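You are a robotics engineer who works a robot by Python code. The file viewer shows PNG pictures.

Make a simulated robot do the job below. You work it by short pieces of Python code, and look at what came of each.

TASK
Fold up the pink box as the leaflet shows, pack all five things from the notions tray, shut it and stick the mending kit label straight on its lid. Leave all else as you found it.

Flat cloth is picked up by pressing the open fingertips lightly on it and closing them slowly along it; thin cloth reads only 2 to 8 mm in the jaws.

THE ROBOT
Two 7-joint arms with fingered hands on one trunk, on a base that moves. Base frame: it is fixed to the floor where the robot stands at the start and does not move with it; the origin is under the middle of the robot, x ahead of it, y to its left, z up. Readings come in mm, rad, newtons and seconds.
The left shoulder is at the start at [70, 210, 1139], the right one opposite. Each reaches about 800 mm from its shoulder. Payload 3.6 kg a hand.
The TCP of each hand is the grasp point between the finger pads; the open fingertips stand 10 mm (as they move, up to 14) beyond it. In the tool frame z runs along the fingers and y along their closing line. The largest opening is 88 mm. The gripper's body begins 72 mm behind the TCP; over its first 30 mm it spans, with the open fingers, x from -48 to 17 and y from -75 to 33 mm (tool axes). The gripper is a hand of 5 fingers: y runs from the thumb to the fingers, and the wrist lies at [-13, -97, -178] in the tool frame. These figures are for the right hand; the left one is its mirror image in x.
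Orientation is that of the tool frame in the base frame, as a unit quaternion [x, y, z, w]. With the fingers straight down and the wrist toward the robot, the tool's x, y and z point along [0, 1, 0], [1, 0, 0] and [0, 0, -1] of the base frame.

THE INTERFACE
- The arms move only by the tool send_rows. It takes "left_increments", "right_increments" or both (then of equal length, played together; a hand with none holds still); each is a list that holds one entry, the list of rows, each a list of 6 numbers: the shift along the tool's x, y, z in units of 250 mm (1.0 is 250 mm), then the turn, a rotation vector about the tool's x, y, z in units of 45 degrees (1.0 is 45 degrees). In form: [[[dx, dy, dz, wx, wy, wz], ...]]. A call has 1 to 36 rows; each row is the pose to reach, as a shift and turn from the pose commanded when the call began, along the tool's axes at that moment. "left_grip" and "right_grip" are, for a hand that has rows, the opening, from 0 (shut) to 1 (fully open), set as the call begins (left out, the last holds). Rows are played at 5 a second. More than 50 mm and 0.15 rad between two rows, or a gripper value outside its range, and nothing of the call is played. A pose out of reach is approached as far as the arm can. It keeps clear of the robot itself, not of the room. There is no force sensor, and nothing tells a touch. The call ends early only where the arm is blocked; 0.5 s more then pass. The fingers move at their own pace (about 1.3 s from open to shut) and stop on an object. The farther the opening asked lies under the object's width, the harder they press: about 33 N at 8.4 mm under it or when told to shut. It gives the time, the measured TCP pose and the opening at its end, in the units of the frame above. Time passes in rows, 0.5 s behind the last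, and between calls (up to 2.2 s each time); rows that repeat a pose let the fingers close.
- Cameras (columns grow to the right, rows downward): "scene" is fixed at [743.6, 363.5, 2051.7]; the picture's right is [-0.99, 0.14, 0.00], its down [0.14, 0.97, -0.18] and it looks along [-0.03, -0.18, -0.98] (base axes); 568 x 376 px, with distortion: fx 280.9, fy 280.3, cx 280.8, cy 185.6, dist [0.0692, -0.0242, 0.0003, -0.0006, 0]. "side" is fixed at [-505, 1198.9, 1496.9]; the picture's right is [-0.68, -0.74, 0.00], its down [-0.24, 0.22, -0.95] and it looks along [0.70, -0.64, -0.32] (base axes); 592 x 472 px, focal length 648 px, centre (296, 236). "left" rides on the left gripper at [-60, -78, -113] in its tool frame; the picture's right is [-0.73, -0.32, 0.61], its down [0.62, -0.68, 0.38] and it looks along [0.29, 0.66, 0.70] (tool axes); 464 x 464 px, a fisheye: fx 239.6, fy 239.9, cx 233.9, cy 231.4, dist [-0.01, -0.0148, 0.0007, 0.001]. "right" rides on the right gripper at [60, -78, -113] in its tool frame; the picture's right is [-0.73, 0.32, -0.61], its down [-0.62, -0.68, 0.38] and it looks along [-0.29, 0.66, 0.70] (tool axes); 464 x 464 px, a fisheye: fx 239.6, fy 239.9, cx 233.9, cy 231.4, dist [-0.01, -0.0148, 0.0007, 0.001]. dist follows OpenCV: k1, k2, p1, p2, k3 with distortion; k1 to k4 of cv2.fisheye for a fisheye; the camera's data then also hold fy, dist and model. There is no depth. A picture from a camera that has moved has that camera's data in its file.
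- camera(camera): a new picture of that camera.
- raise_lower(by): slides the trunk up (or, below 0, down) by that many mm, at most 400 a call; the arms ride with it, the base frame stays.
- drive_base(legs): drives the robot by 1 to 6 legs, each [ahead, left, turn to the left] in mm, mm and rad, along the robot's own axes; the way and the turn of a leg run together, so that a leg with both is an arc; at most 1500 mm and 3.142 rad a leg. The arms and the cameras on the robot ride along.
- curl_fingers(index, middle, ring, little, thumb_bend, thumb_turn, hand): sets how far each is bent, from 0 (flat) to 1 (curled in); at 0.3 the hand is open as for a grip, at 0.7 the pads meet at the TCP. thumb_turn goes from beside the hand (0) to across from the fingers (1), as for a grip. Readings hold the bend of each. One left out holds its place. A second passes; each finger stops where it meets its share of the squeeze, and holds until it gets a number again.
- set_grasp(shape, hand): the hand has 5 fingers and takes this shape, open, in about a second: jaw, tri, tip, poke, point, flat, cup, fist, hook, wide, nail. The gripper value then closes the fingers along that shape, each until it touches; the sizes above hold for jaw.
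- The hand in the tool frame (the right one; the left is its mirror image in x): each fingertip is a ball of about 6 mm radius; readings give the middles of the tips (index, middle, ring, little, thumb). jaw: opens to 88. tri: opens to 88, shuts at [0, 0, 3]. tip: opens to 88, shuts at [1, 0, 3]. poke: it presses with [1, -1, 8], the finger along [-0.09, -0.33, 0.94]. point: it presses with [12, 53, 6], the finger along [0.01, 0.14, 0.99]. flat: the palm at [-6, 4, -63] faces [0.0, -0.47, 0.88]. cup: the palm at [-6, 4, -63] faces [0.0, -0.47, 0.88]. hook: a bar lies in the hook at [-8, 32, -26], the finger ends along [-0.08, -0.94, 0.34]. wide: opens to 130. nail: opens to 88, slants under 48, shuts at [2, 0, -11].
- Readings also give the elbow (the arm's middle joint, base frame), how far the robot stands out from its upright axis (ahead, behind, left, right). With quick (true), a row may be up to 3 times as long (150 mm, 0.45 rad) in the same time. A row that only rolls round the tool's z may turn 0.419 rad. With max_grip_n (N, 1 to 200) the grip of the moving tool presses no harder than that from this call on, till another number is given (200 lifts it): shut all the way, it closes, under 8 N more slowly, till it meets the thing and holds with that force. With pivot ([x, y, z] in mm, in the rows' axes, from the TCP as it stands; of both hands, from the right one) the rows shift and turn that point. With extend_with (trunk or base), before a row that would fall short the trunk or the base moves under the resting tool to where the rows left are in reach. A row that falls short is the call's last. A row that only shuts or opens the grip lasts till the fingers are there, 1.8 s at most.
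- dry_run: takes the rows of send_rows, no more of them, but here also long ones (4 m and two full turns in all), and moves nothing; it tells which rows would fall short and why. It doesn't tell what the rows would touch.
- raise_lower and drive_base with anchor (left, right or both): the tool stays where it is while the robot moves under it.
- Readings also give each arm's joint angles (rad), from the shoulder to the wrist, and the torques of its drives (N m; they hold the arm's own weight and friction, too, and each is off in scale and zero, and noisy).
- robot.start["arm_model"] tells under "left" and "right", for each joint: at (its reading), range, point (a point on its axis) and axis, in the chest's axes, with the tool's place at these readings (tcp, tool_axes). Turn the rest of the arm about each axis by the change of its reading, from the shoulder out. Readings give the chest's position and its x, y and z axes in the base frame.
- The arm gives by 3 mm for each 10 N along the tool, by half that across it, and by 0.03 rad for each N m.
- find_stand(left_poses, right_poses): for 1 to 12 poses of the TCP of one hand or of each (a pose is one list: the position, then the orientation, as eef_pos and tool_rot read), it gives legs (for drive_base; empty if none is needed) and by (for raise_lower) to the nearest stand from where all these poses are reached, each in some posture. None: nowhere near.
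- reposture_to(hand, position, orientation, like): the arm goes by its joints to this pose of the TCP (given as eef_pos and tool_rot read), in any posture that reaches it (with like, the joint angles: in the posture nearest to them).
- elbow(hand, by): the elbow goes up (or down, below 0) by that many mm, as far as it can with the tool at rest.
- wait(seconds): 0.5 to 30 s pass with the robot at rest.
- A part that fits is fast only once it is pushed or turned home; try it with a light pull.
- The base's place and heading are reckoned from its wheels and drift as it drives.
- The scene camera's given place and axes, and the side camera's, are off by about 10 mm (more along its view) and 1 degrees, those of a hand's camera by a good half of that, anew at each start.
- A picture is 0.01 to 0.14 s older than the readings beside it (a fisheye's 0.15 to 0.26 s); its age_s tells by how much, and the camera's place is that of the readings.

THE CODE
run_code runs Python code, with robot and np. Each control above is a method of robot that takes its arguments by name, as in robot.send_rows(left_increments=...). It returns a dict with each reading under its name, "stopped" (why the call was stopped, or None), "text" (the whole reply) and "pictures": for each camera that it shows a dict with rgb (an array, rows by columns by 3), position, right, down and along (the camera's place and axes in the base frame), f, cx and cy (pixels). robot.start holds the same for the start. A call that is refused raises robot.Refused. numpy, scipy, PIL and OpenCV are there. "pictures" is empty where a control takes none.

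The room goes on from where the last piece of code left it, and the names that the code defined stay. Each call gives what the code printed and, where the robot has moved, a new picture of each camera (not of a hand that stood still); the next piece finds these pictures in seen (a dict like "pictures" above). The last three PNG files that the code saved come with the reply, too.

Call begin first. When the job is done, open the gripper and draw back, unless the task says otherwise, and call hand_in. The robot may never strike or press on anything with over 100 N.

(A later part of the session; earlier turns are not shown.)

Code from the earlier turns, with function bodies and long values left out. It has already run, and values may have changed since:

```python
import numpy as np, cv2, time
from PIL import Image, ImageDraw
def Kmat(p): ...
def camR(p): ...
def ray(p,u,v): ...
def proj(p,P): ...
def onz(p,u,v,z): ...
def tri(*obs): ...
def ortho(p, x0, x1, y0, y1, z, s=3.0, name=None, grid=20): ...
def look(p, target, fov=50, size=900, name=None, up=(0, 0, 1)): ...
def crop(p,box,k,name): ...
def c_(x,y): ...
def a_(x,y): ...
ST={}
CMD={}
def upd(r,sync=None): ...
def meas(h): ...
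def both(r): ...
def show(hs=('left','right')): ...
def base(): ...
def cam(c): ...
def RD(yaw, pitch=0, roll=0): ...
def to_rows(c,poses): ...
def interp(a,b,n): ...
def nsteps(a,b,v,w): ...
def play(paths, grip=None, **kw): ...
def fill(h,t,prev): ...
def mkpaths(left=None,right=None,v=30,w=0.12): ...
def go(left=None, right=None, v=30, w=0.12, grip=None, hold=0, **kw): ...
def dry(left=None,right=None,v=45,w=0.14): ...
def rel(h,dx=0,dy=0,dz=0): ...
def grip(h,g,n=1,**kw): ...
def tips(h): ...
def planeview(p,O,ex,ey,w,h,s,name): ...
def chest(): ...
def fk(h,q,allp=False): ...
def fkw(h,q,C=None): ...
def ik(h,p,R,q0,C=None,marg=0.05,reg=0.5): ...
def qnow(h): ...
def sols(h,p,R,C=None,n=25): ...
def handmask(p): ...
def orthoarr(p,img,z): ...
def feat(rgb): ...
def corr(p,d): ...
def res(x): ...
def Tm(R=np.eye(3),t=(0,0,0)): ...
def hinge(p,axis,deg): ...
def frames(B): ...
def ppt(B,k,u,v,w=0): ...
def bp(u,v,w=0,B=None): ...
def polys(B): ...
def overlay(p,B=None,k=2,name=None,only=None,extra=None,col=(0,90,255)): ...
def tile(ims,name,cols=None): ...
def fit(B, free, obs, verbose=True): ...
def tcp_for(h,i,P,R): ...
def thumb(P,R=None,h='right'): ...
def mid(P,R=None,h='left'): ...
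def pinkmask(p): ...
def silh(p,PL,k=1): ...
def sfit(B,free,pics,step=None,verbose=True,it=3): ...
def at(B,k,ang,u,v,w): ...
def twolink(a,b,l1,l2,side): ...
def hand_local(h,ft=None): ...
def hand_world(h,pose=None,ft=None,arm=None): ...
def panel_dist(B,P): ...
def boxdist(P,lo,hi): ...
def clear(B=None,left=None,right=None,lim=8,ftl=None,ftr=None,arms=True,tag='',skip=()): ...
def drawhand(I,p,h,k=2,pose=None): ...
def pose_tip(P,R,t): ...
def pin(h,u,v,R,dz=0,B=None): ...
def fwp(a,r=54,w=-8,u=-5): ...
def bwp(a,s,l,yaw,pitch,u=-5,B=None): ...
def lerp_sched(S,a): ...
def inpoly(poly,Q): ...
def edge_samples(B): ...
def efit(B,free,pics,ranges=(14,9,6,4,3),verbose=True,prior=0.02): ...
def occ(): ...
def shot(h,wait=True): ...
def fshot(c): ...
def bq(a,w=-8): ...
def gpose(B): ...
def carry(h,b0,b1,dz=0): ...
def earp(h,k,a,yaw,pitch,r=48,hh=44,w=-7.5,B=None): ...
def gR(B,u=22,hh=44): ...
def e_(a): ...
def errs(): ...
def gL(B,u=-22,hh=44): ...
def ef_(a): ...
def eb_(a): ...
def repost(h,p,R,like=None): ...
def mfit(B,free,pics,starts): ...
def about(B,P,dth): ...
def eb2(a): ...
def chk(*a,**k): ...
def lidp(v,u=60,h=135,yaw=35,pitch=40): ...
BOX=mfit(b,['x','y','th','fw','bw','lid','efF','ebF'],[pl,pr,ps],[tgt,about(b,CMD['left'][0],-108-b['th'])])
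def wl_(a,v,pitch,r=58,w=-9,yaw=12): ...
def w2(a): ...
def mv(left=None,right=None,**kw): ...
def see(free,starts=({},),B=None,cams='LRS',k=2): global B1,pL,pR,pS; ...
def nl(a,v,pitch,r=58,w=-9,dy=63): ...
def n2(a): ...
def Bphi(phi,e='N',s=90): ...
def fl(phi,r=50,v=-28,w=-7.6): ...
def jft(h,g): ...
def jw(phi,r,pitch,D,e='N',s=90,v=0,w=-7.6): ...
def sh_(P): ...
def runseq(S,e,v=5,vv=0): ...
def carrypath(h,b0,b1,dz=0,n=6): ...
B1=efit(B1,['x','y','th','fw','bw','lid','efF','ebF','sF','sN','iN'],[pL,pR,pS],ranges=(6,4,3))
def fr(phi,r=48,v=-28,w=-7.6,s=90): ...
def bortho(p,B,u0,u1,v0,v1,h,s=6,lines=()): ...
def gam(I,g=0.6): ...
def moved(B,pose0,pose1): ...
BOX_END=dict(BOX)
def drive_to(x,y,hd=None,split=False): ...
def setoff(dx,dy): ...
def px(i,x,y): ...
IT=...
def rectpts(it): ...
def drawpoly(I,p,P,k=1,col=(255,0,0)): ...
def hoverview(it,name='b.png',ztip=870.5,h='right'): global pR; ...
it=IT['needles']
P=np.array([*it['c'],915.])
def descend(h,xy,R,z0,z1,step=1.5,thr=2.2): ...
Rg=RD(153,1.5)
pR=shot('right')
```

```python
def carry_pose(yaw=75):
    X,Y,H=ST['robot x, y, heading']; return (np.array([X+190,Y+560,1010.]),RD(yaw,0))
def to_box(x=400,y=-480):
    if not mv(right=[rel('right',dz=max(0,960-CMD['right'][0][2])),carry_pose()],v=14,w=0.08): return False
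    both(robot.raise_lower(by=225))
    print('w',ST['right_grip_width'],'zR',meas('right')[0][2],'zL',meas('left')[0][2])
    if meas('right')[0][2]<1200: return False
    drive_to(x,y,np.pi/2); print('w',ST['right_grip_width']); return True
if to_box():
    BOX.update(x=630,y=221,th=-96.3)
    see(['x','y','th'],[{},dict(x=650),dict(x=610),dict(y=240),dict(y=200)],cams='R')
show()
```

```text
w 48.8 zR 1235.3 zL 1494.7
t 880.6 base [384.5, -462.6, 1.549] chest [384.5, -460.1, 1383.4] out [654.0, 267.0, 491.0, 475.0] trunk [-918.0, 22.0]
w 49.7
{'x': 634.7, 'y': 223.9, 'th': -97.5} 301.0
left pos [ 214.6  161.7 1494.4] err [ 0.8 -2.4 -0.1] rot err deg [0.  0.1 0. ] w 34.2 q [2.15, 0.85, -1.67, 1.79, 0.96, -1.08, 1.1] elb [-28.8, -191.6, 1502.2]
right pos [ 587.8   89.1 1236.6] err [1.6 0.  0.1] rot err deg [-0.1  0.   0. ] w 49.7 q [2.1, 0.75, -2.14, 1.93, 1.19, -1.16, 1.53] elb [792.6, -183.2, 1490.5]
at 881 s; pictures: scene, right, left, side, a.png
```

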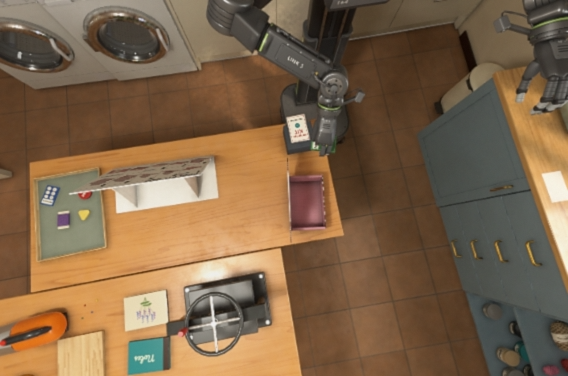

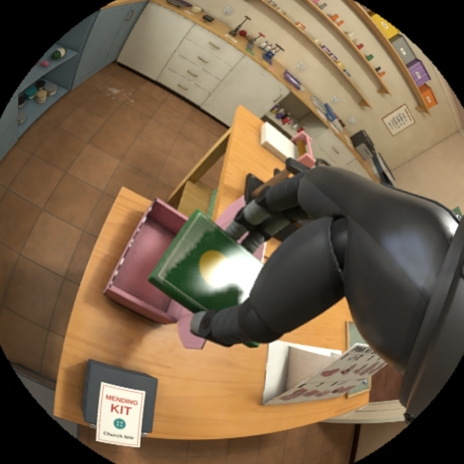

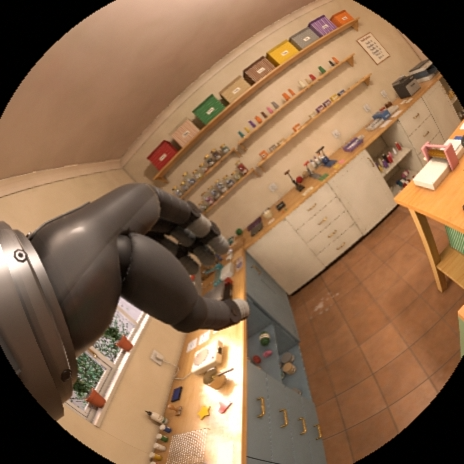

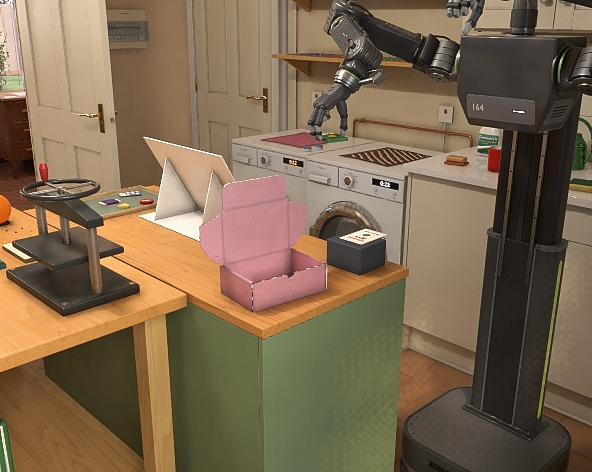

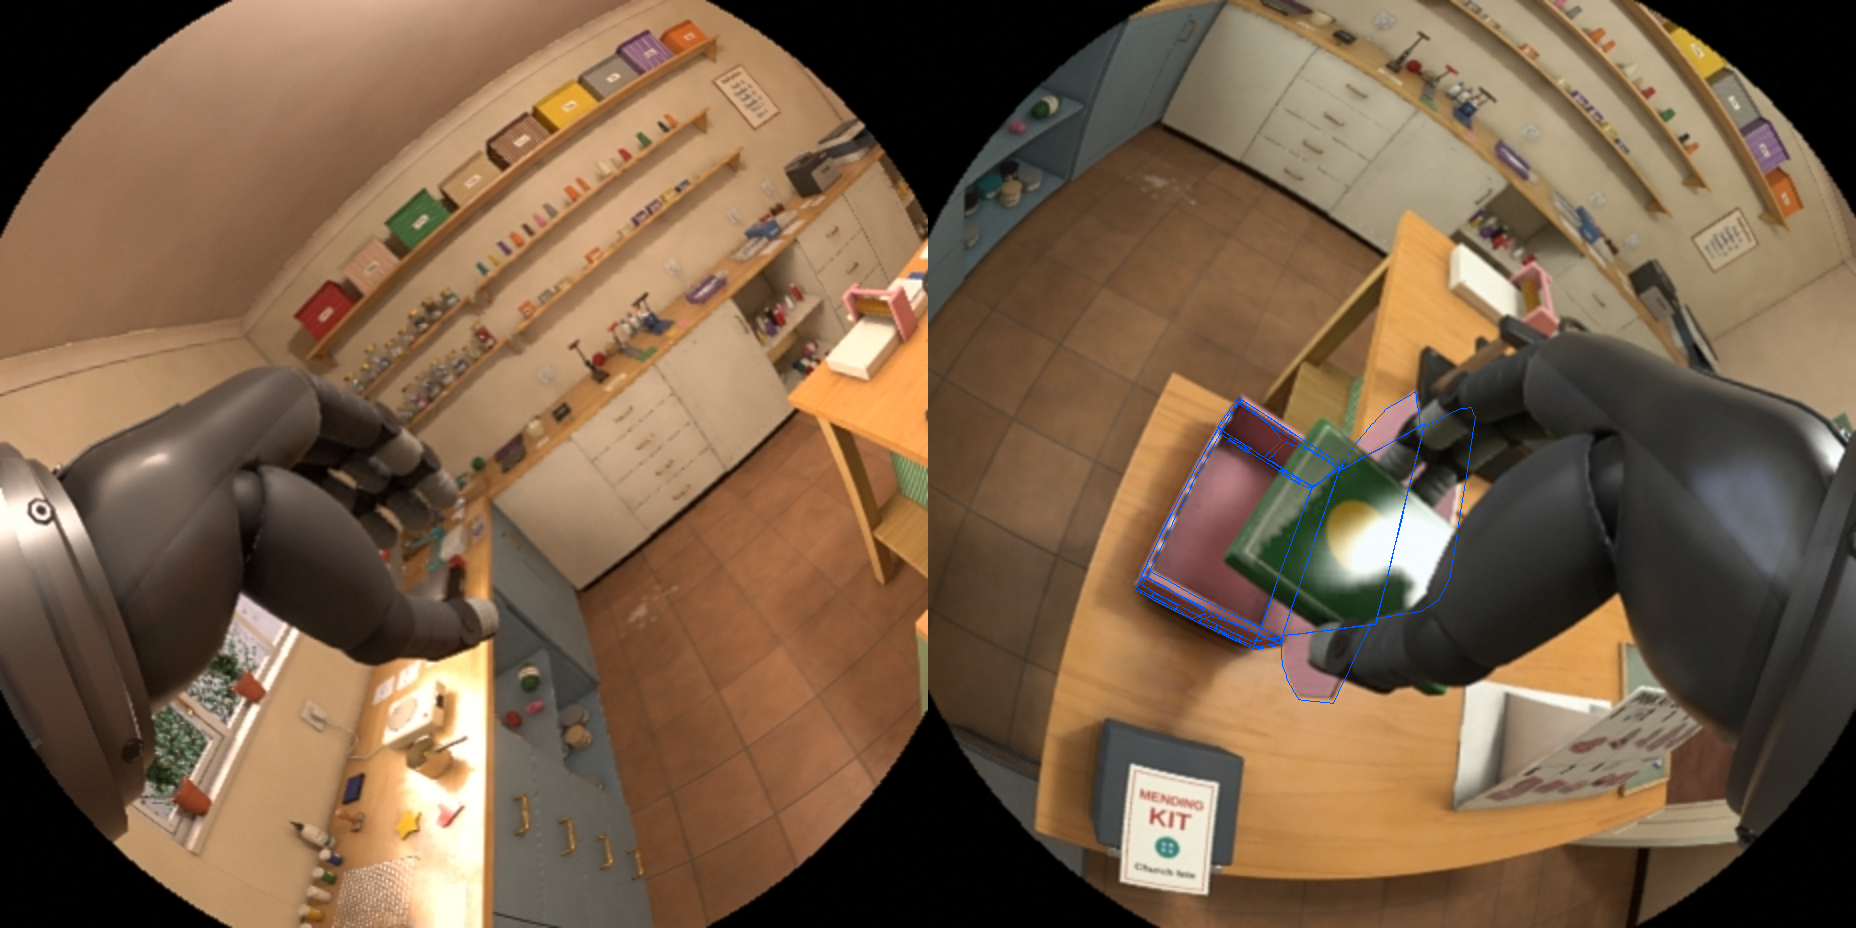

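```python
BOX.update({k:B1[k] for k in ('x','y','th')}); setoff(BOX['x']-BOX_END['x'],BOX['y']-BOX_END['y'])
both(robot.raise_lower(by=-225))
see(['x','y','th'],[{}],cams='R')
BOX.update({k:B1[k] for k in ('x','y','th')})
def inbox(u,v,h,dyaw=-10,pitch=1.5): return (bp(u,v,h),RD(BOX['th']+180+dyaw,pitch))
for h_ in (110,60,9): clear(BOX,right=inbox(-36,8,h_),lim=15,tag=str(h_))
d=dry(right=[inbox(-36,8,110),inbox(-36,8,9)])
```

```text
{'x': 635.8, 'y': 221.1, 'th': -97.5} 229.0
110 hands 353 (cam/wrist) 
60 hands 376 (cam/wrist) R-tuck:arm=14 | R-iN:ix2=15
9 hands 400 (cam/arm) R-base:thT=0,mdT=1,ixT=1 | R-lid:arm=9,lt0=12 | R-tuck:arm=12 | R-iN:ix2=14 | R-dF:arm=-1 | R-table:thT=2,mdT=3,ixT=3
every row is in reach
right fingertips at the last pose, as now bent (base frame): [[650.0, 286.0, 867.0], [664.0, 281.0, 867.0], [666.0, 244.0, 924.0], [675.0, 240.0, 928.0], [637.0, 224.0, 867.0]]
at 885 s; pictures: scene, right, left, side, a.png
```

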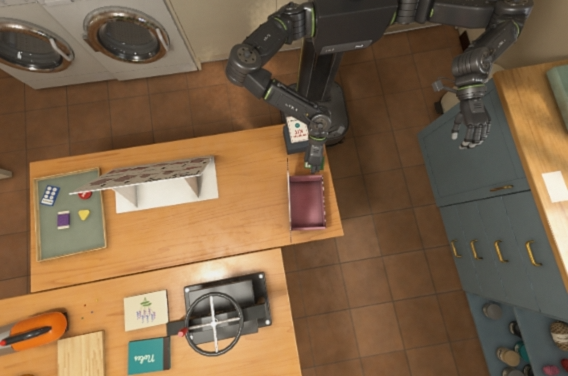

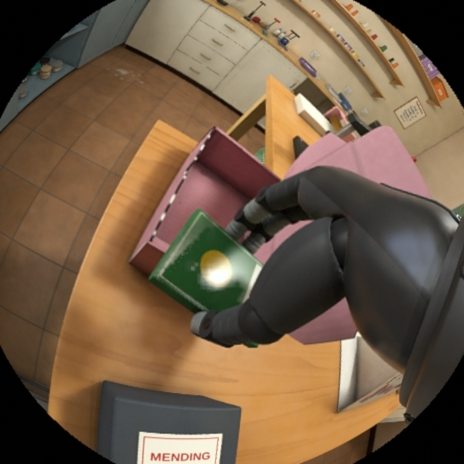

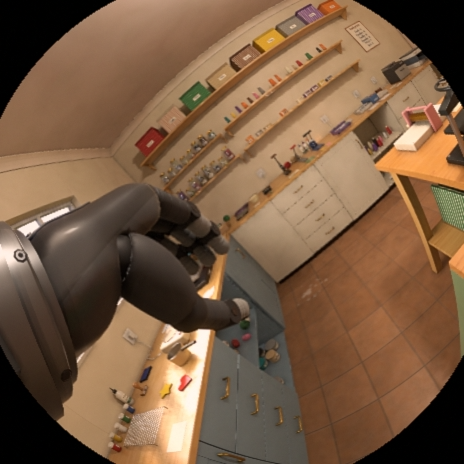

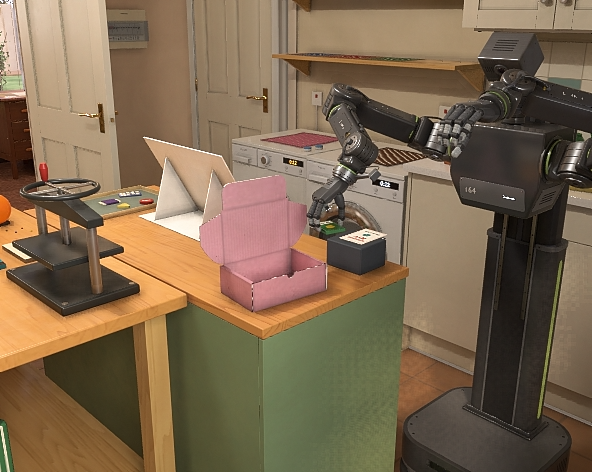

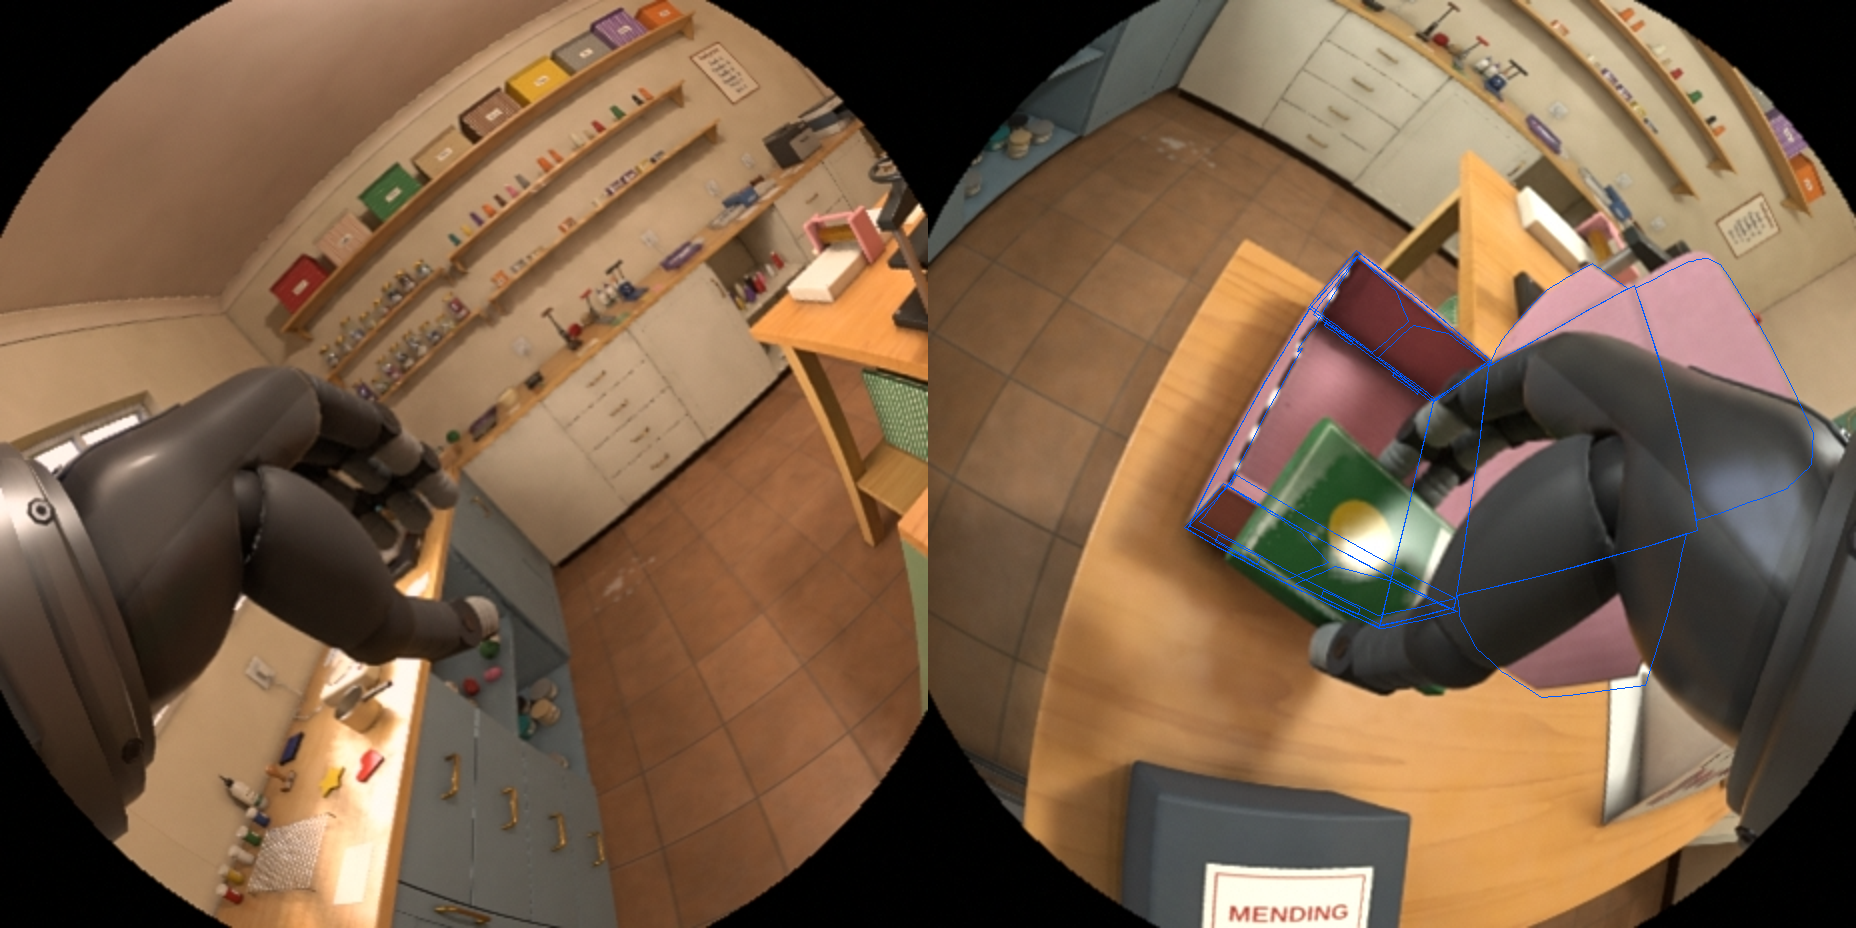

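```python
both(robot.drive_base(legs=[[0,0,float(np.pi/2-ST['robot x, y, heading'][2])]]))
mv(right=[rel('right',dx=150)+[0,-110,0]],v=14) if False else None
drive_to(200,-465); drive_to(200,-340)
mv(right=[inbox(40,-25,150)],v=14,w=0.08)
see(['x','y','th'],[{},dict(x=BOX['x']+10),dict(y=BOX['y']+10)],cams='R')
BOX.update({k:B1[k] for k in ('x','y','th')})
for h_ in (110,60,9): clear(BOX,right=inbox(-36,10,h_),lim=25,tag=str(h_),skip=('table','base'))
d=dry(right=[inbox(-36,10,110),inbox(-36,10,9)]); show()
```

```text
t 887.3 base [193.0, -462.2, 1.57] chest [193.8, -458.8, 1158.2] out [655.0, 267.0, 491.0, 475.0] trunk [-693.0, 247.0]
t 889.2 base [201.5, -331.3, 1.566] chest [201.4, -336.0, 1159.1] out [654.0, 267.0, 490.0, 476.0] trunk [-693.0, 247.0]
{'x': 633.9, 'y': 224.5, 'th': -97.5} 227.0
110 hands 495 (cam/cam) R-lid:lt0=19,lt1=23,palm=24 | R-tuck:lt0=25
60 hands 518 (cam/cam) R-lid:lt0=15,lt1=19,palm=20 | R-tuck:arm=21 | R-ebN:md2=25 | R-sN:ix2=23,md2=25 | R-pN:ix2=16,md2=17,ix3=22 | R-iN:ix2=15,md2=17,ix3=21
9 hands 545 (cam/cam) R-bw:lt0=14,lt1=15,lt2=20 | R-lid:lt0=10,lt1=15,arm=15 | R-tuck:arm=17 | R-efN:ix2=24 | R-ebN:ix2=22,md2=23,ix1=23 | R-sN:ix2=23,md2=24,ix1=25 | R-iN:ix2=15,md2=16,ix1=16 | R-dF:arm=11
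every row is in reach
right fingertips at the last pose, as now bent (base frame): [[649.0, 290.0, 870.0], [664.0, 285.0, 870.0], [666.0, 248.0, 927.0], [675.0, 244.0, 931.0], [636.0, 228.0, 869.0]]
left pos [  20.8  285.6 1270. ] err [1.1 1.3 0.6] rot err deg [ 0.1 -0.   0. ] w 34.2 q [2.15, 0.85, -1.67, 1.78, 0.97, -1.08, 1.09] elb [-218.0, -73.3, 1275.9]
right pos [ 606.3  185.7 1012.1] err [ 0.5  1.  -0.9] rot err deg [-0.1  0.4  0. ] w 48.7 q [2.17, 1.35, -2.14, 1.9, 1.16, -1.1, 0.96] elb [706.1, -182.9, 1192.4]
at 893 s; pictures: scene, right, left, side, a.png
```

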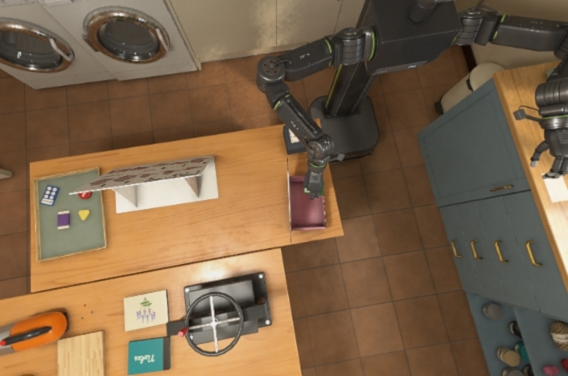

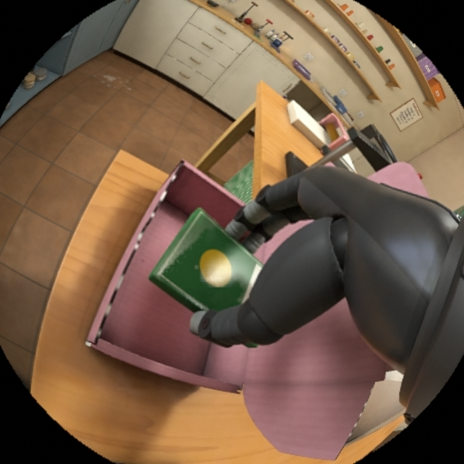

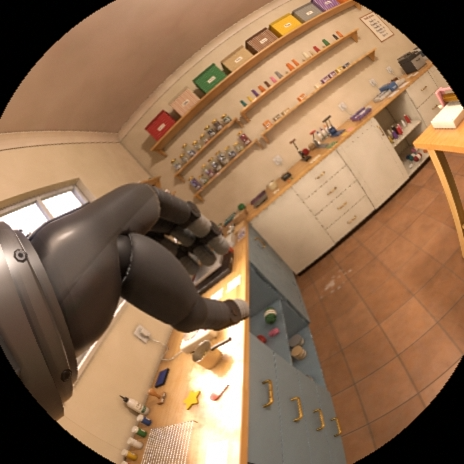

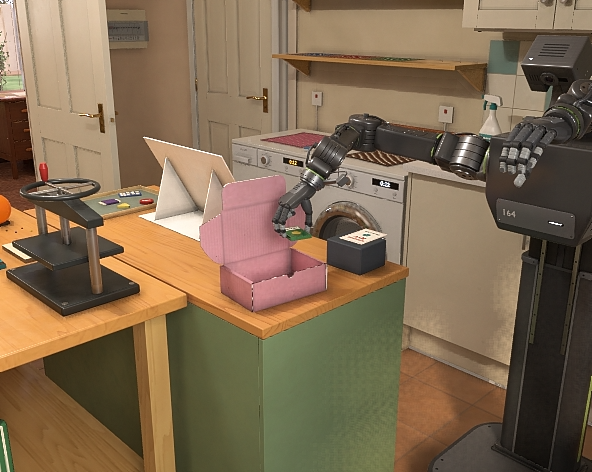

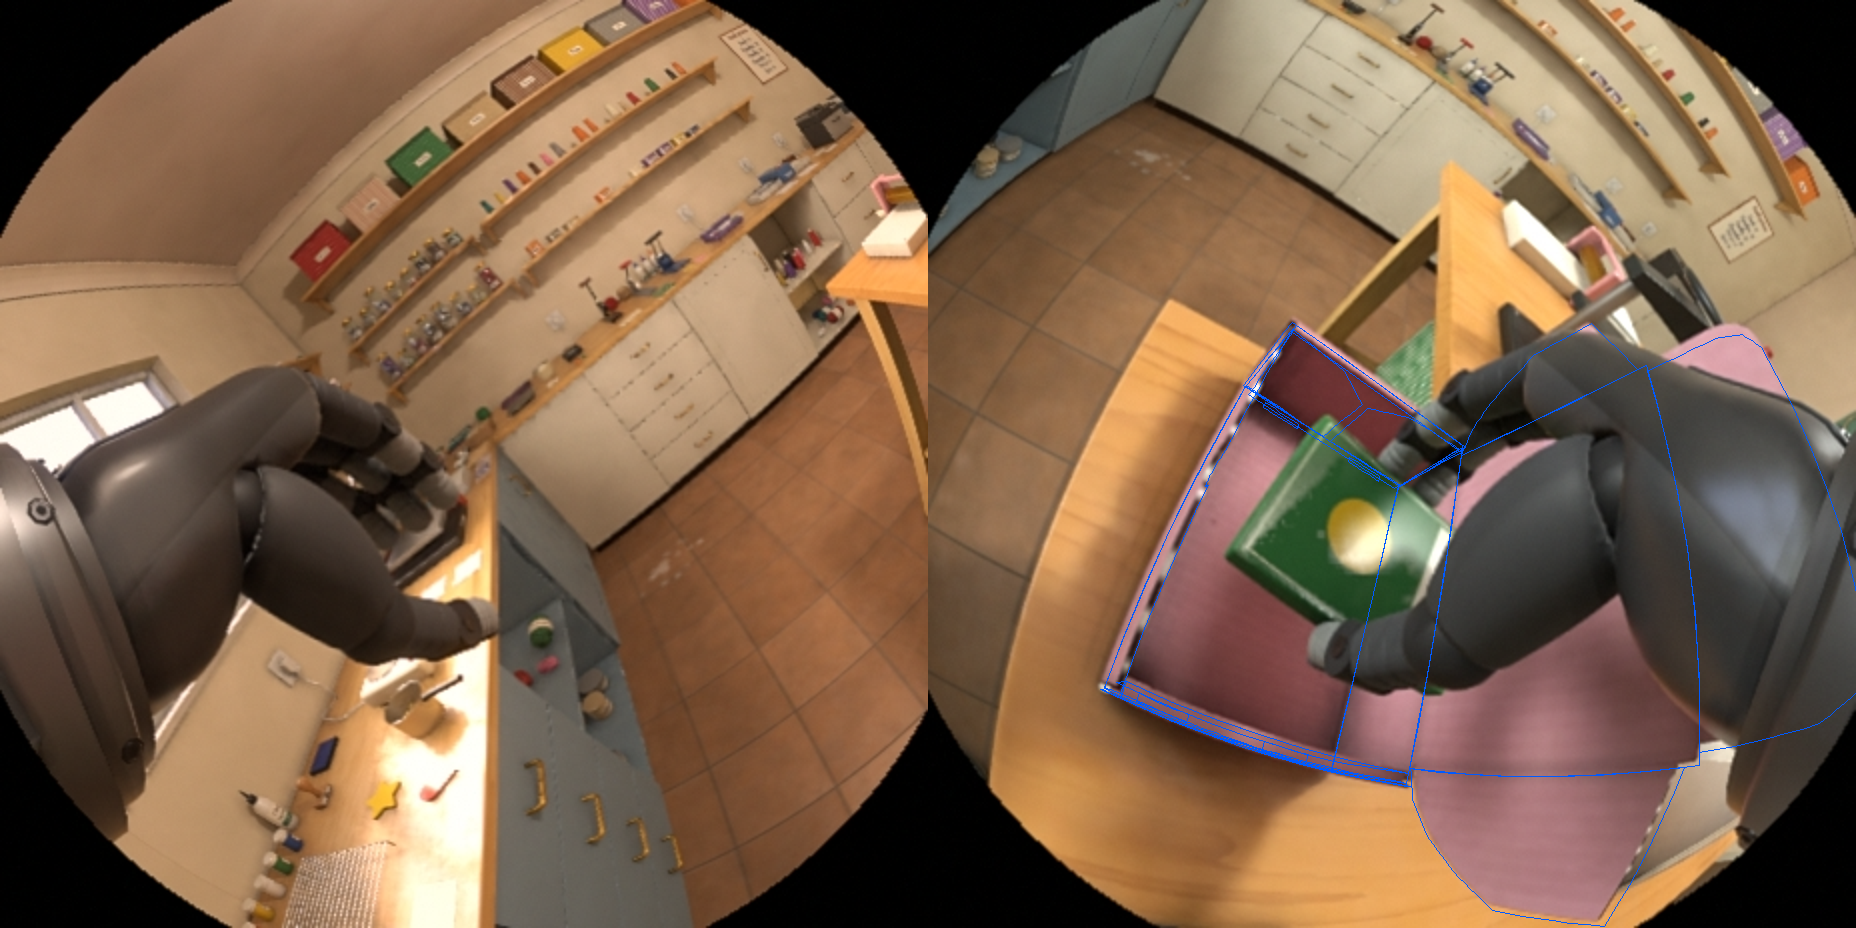

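```python
def place(u,v,h,wopen,dyaw=-10,pitch=1.5):
    if not mv(right=[inbox(u,v,110,dyaw,pitch),inbox(u,v,h+15,dyaw,pitch)],v=12,w=0.08): return False
    mv(right=[inbox(u,v,h,dyaw,pitch)],v=4,hold=1)
    print('err',(meas('right')[0]-CMD['right'][0]).round(1),'w',ST['right_grip_width'],'tips',sh_(tips('right')).round(1).tolist())
    grip('right',wopen/88,3)
    mv(right=[inbox(u,v,h+20,dyaw,pitch)],v=6)
    return mv(right=[inbox(u,v,110,dyaw,pitch),inbox(40,-25,150)],v=15)
place(-36,10,10,63)
see(['x','y','th'],[{}],cams='R'); show()
```

```text
err [-2.4  0.9  0.6] w 49.3 tips [[-65.9, 5.8, 8.3], [-64.1, 20.4, 7.6], [-28.2, 27.2, 64.9], [-24.2, 37.2, 69.4], [-3.6, 0.9, 7.8]]
{'x': 632.8, 'y': 223.8, 'th': -97.8} 228.0
left pos [  20.7  285.7 1269.9] err [1.  1.4 0.5] rot err deg [ 0.1 -0.   0. ] w 34.2 q [2.14, 0.85, -1.67, 1.79, 0.96, -1.08, 1.1] elb [-219.1, -72.9, 1277.0]
right pos [ 602.5  189.3 1012.7] err [-1.4  1.2 -0.3] rot err deg [0.  0.2 0.1] w 63.1 q [2.02, 1.35, -2.0, 1.9, 1.14, -1.12, 0.96] elb [704.4, -174.9, 1188.3]
at 905 s; pictures: scene, right, side, a.png
```

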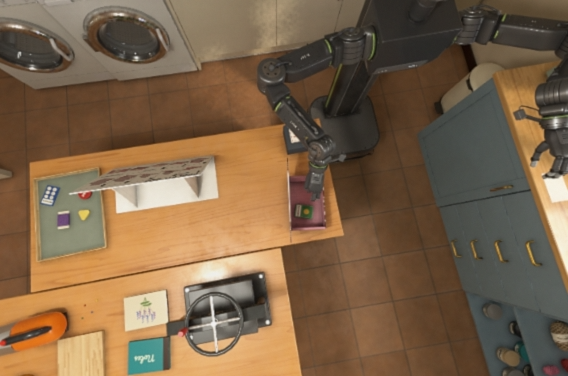

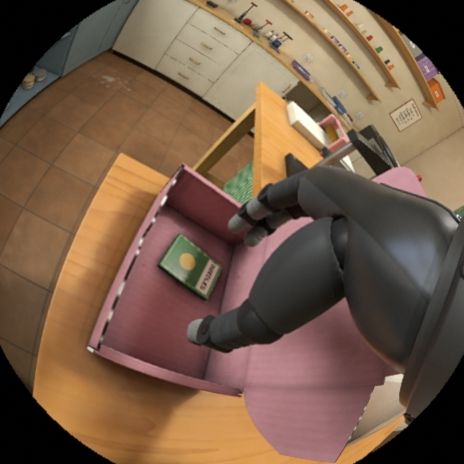

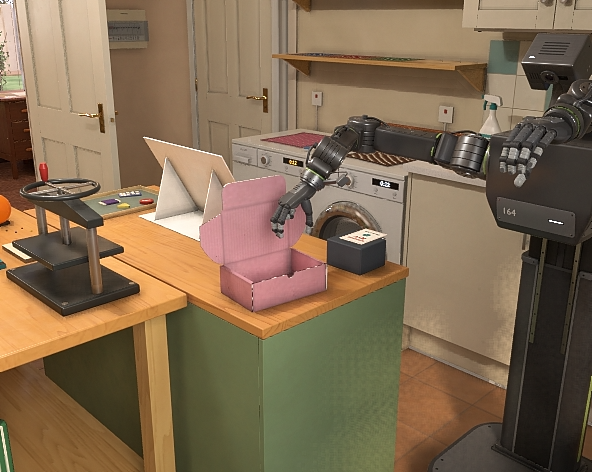

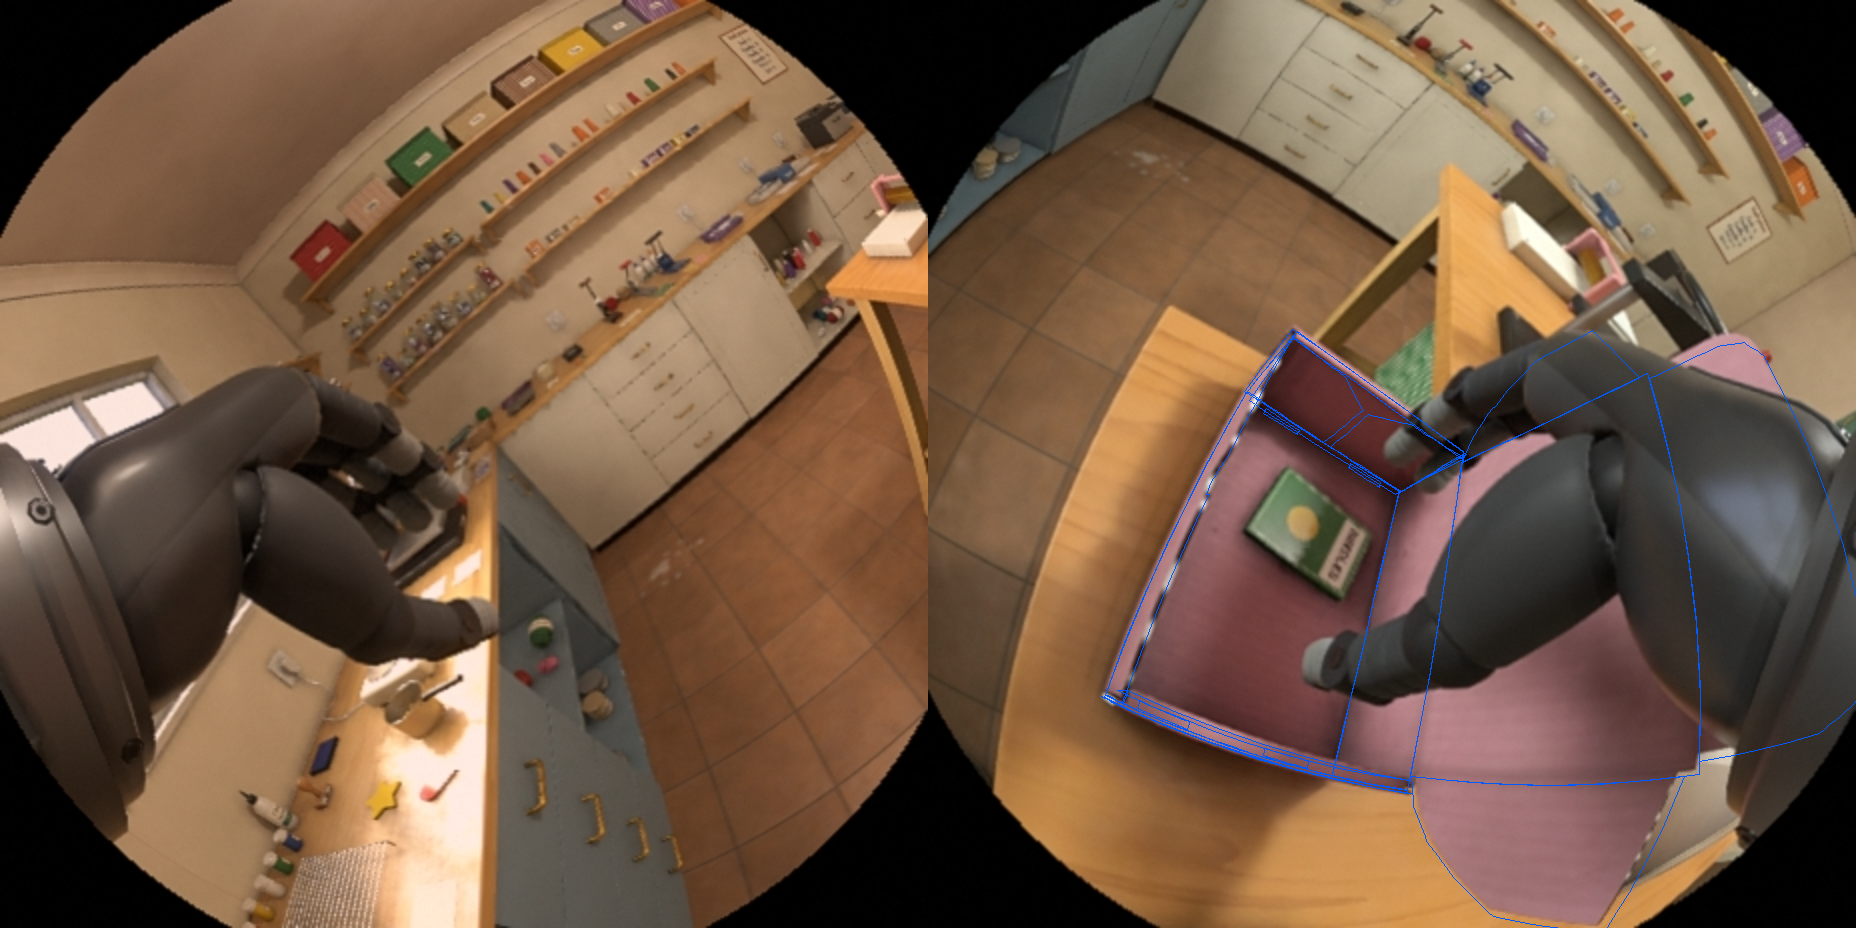

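```python
def square():
    H=ST['robot x, y, heading'][2]
    if abs(H-np.pi/2)>0.008: both(robot.drive_base(legs=[[0,0,float(np.pi/2-H)]]))
def to_tray(x=1490):
    if not mv(right=[carry_pose()],v=20,w=0.1): return False
    both(robot.raise_lower(by=225))
    if meas('right')[0][2]<1200: return False
    drive_to(200,-505); square(); drive_to(x,-505); square()
    both(robot.raise_lower(by=-225)); return True
def trayview(name='b.png'):
    global pR
    pR=shot('right'); I=ortho(pR,1460,1780,-170,300,868,2.4,grid=20); D=ImageDraw.Draw(I)
    for k,it in IT.items():
        if it.get('done'): continue
        P=rectpts(it); D.line([((q[0]-1460)*2.4,(300-q[1])*2.4) for q in list(P)+[P[0]]],fill=(255,0,0))
    I.save(name)
IT['needles']['done']=True
if to_tray():
    mv(right=[(np.array([1700,40,990.]),RD(100,0))],v=20)
    trayview()
show()
```

```text
t 913.1 base [202.7, -511.8, 1.565] chest [199.8, -506.9, 1384.8] out [655.0, 267.0, 490.0, 478.0] trunk [-919.0, 21.0]
t 920.1 base [1485.7, -476.3, 1.599] chest [1484.7, -473.3, 1383.8] out [655.0, 267.0, 490.0, 478.0] trunk [-919.0, 21.0]
left pos [1303.2  146.3 1269.4] err [ 0.1  0.1 -0.4] rot err deg [0. 0. 0.] w 34.2 q [2.14, 0.85, -1.67, 1.79, 0.96, -1.08, 1.1] elb [1062.9, -215.1, 1275.0]
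right pos [1699.7   41.3  990.7] err [-0.3  1.3  0.7] rot err deg [ 0.4 -0.3 -0.1] w 63.1 q [1.94, 1.05, -1.99, 2.08, 1.14, -1.0, 1.01] elb [1950.9, -237.3, 1212.8]
at 926 s; pictures: scene, right, left, side, b.png
```

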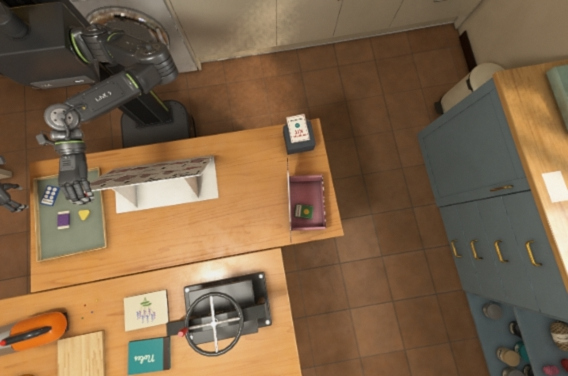

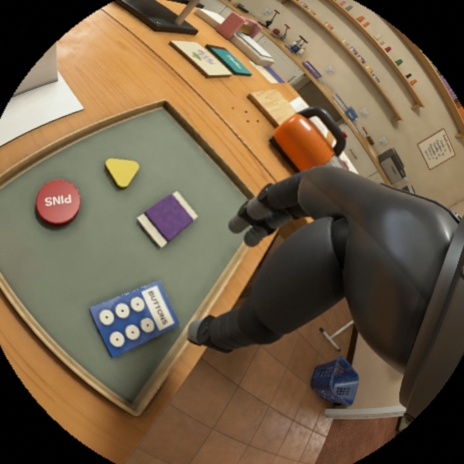

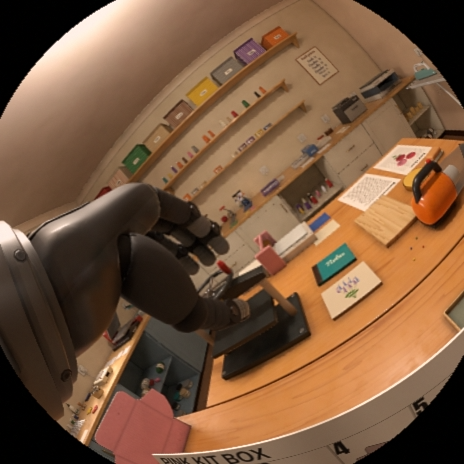

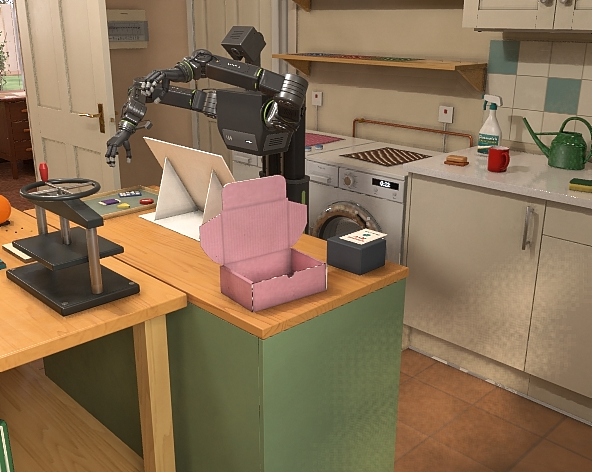

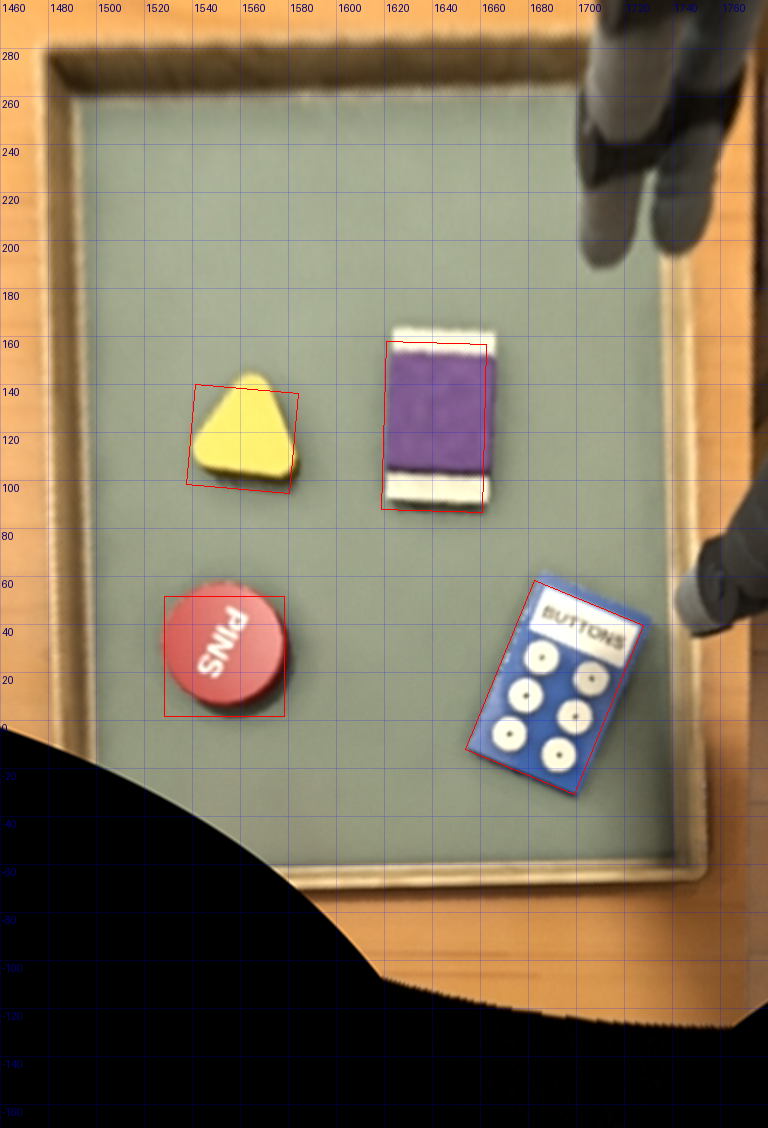

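```python
IT['buttons'].update(c=(1692.5,14.5),ax=66.8,l=79)
upd(robot.set_grasp(shape='nail',hand='right'))
ims=[]
for w_ in (62,54,48,44):
    grip('right',w_/88,3); print(w_,ST['right_grip_width'],ST['right_fingertips'])
    p=shot('right'); ims.append(look(p,meas('right')[0],45,640)['rgb'])
tile(ims,'b.png',2)
```

```text
62 62.1 [[0.1, 36.2, -2.1], [-7.1, -3.0, -40.2], [-21.1, -6.1, -46.5], [-31.6, -6.7, -52.1], [0.7, -38.3, -2.3]]
54 54.2 [[-0.4, 32.2, -6.8], [-7.0, -3.2, -39.1], [-21.1, -6.1, -46.5], [-31.6, -6.7, -52.1], [0.2, -32.3, -8.2]]
48 48.6 [[0.4, 29.9, -10.0], [-7.0, -3.2, -39.1], [-21.1, -6.1, -46.5], [-30.2, -6.7, -51.6], [0.3, -30.9, -10.0]]
44 43.0 [[0.2, 28.0, -10.6], [-7.2, -2.8, -40.4], [-20.7, -6.0, -47.1], [-30.2, -6.7, -51.6], [0.4, -29.5, -11.5]]
at 934 s; pictures: scene, right, side, b.png
```

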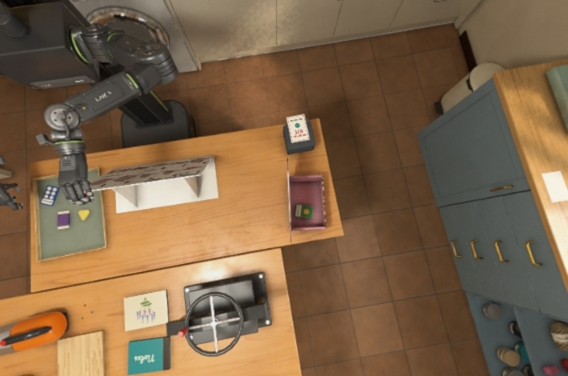

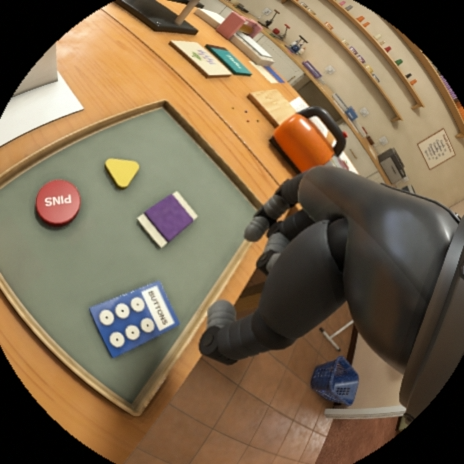

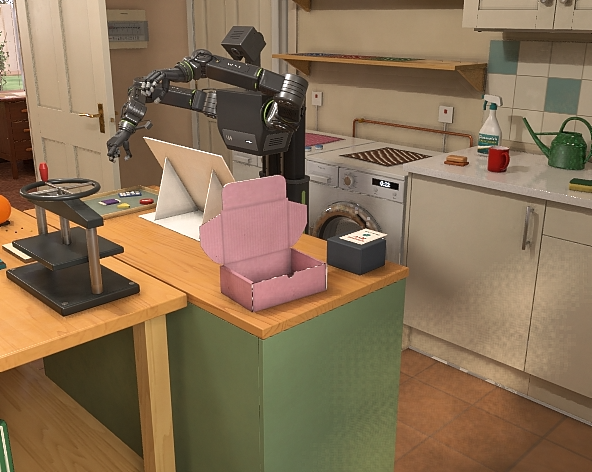

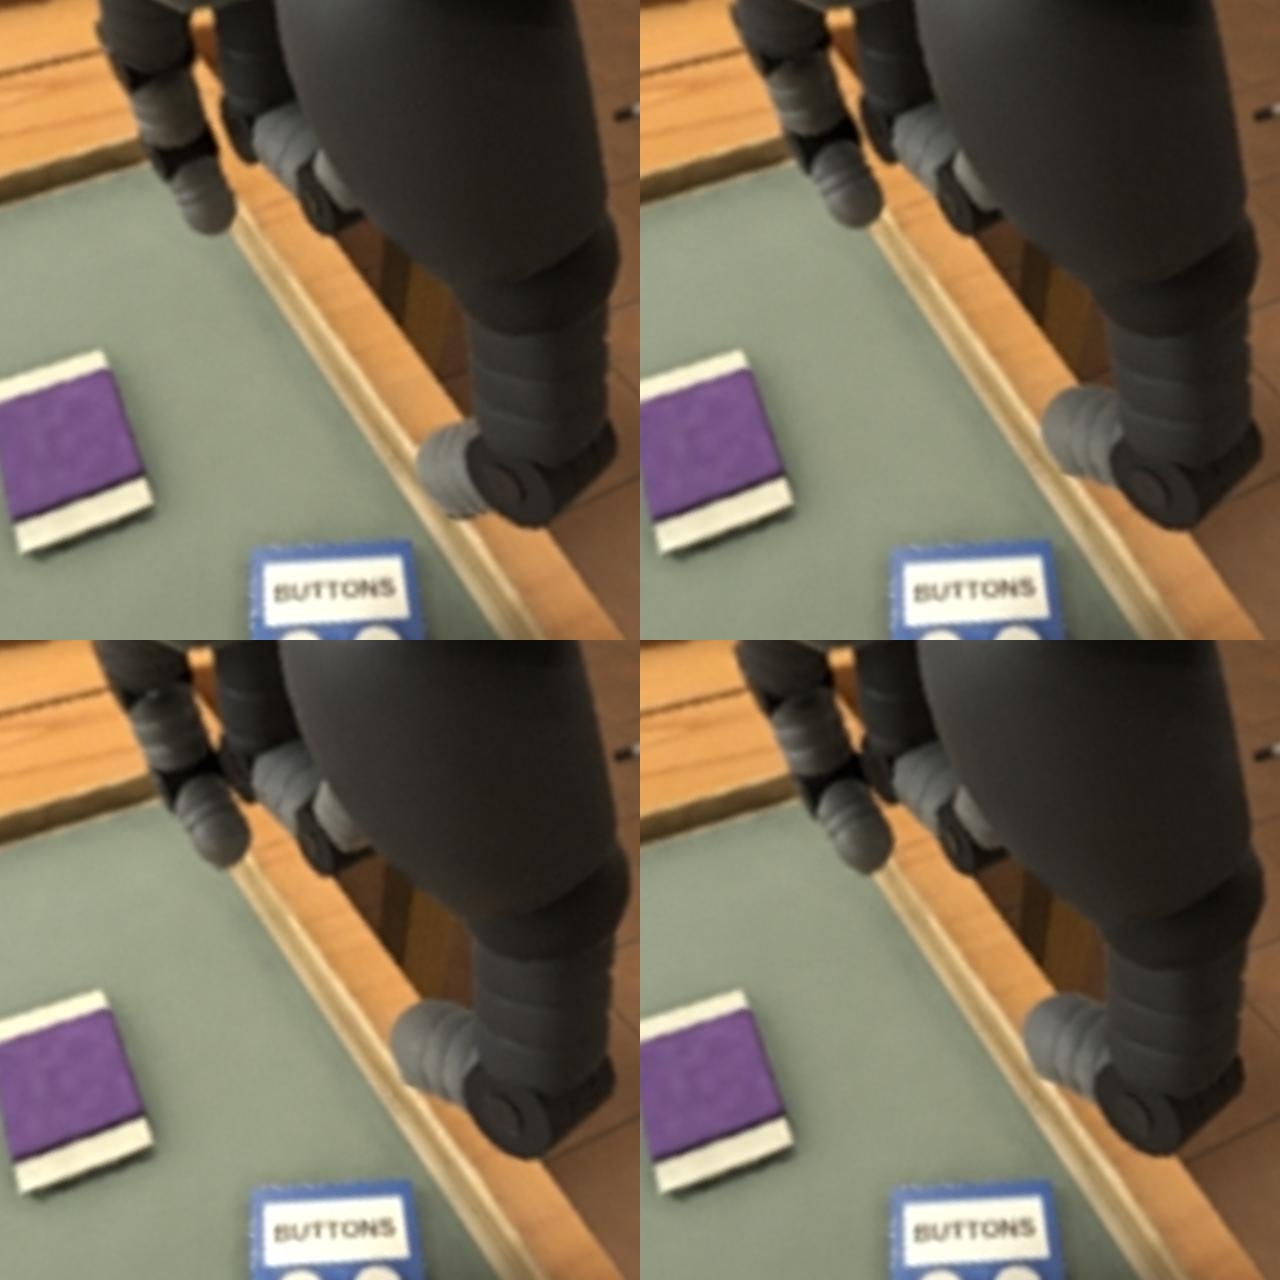

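```python
upd(robot.set_grasp(shape='tri',hand='right'))
grip('right',61/88,2)
it=IT['buttons']; Rg=RD(it['ax']+90,1.5); P=np.array([*it['c'],905.])
mv(right=[(P+[0,0,50],Rg),P],v=20,w=0.1)
show(['right']); hoverview(it)
```

```text
right pos [1692.9   17.1  905.3] err [0.4 2.6 0.3] rot err deg [-0.  -0.3 -0.2] w 59.3 q [1.72, 1.08, -1.99, 1.83, 1.98, -0.7, -0.67] elb [1954.6, -242.7, 1166.3]
tips [[1656.8, 25.4, 902.5], [1660.8, 38.6, 903.1], [1707.5, 33.2, 951.8], [1712.0, 41.6, 956.3], [1726.6, 2.1, 902.0]] w 59.3
at 940 s; pictures: scene, right, side, b.png
```

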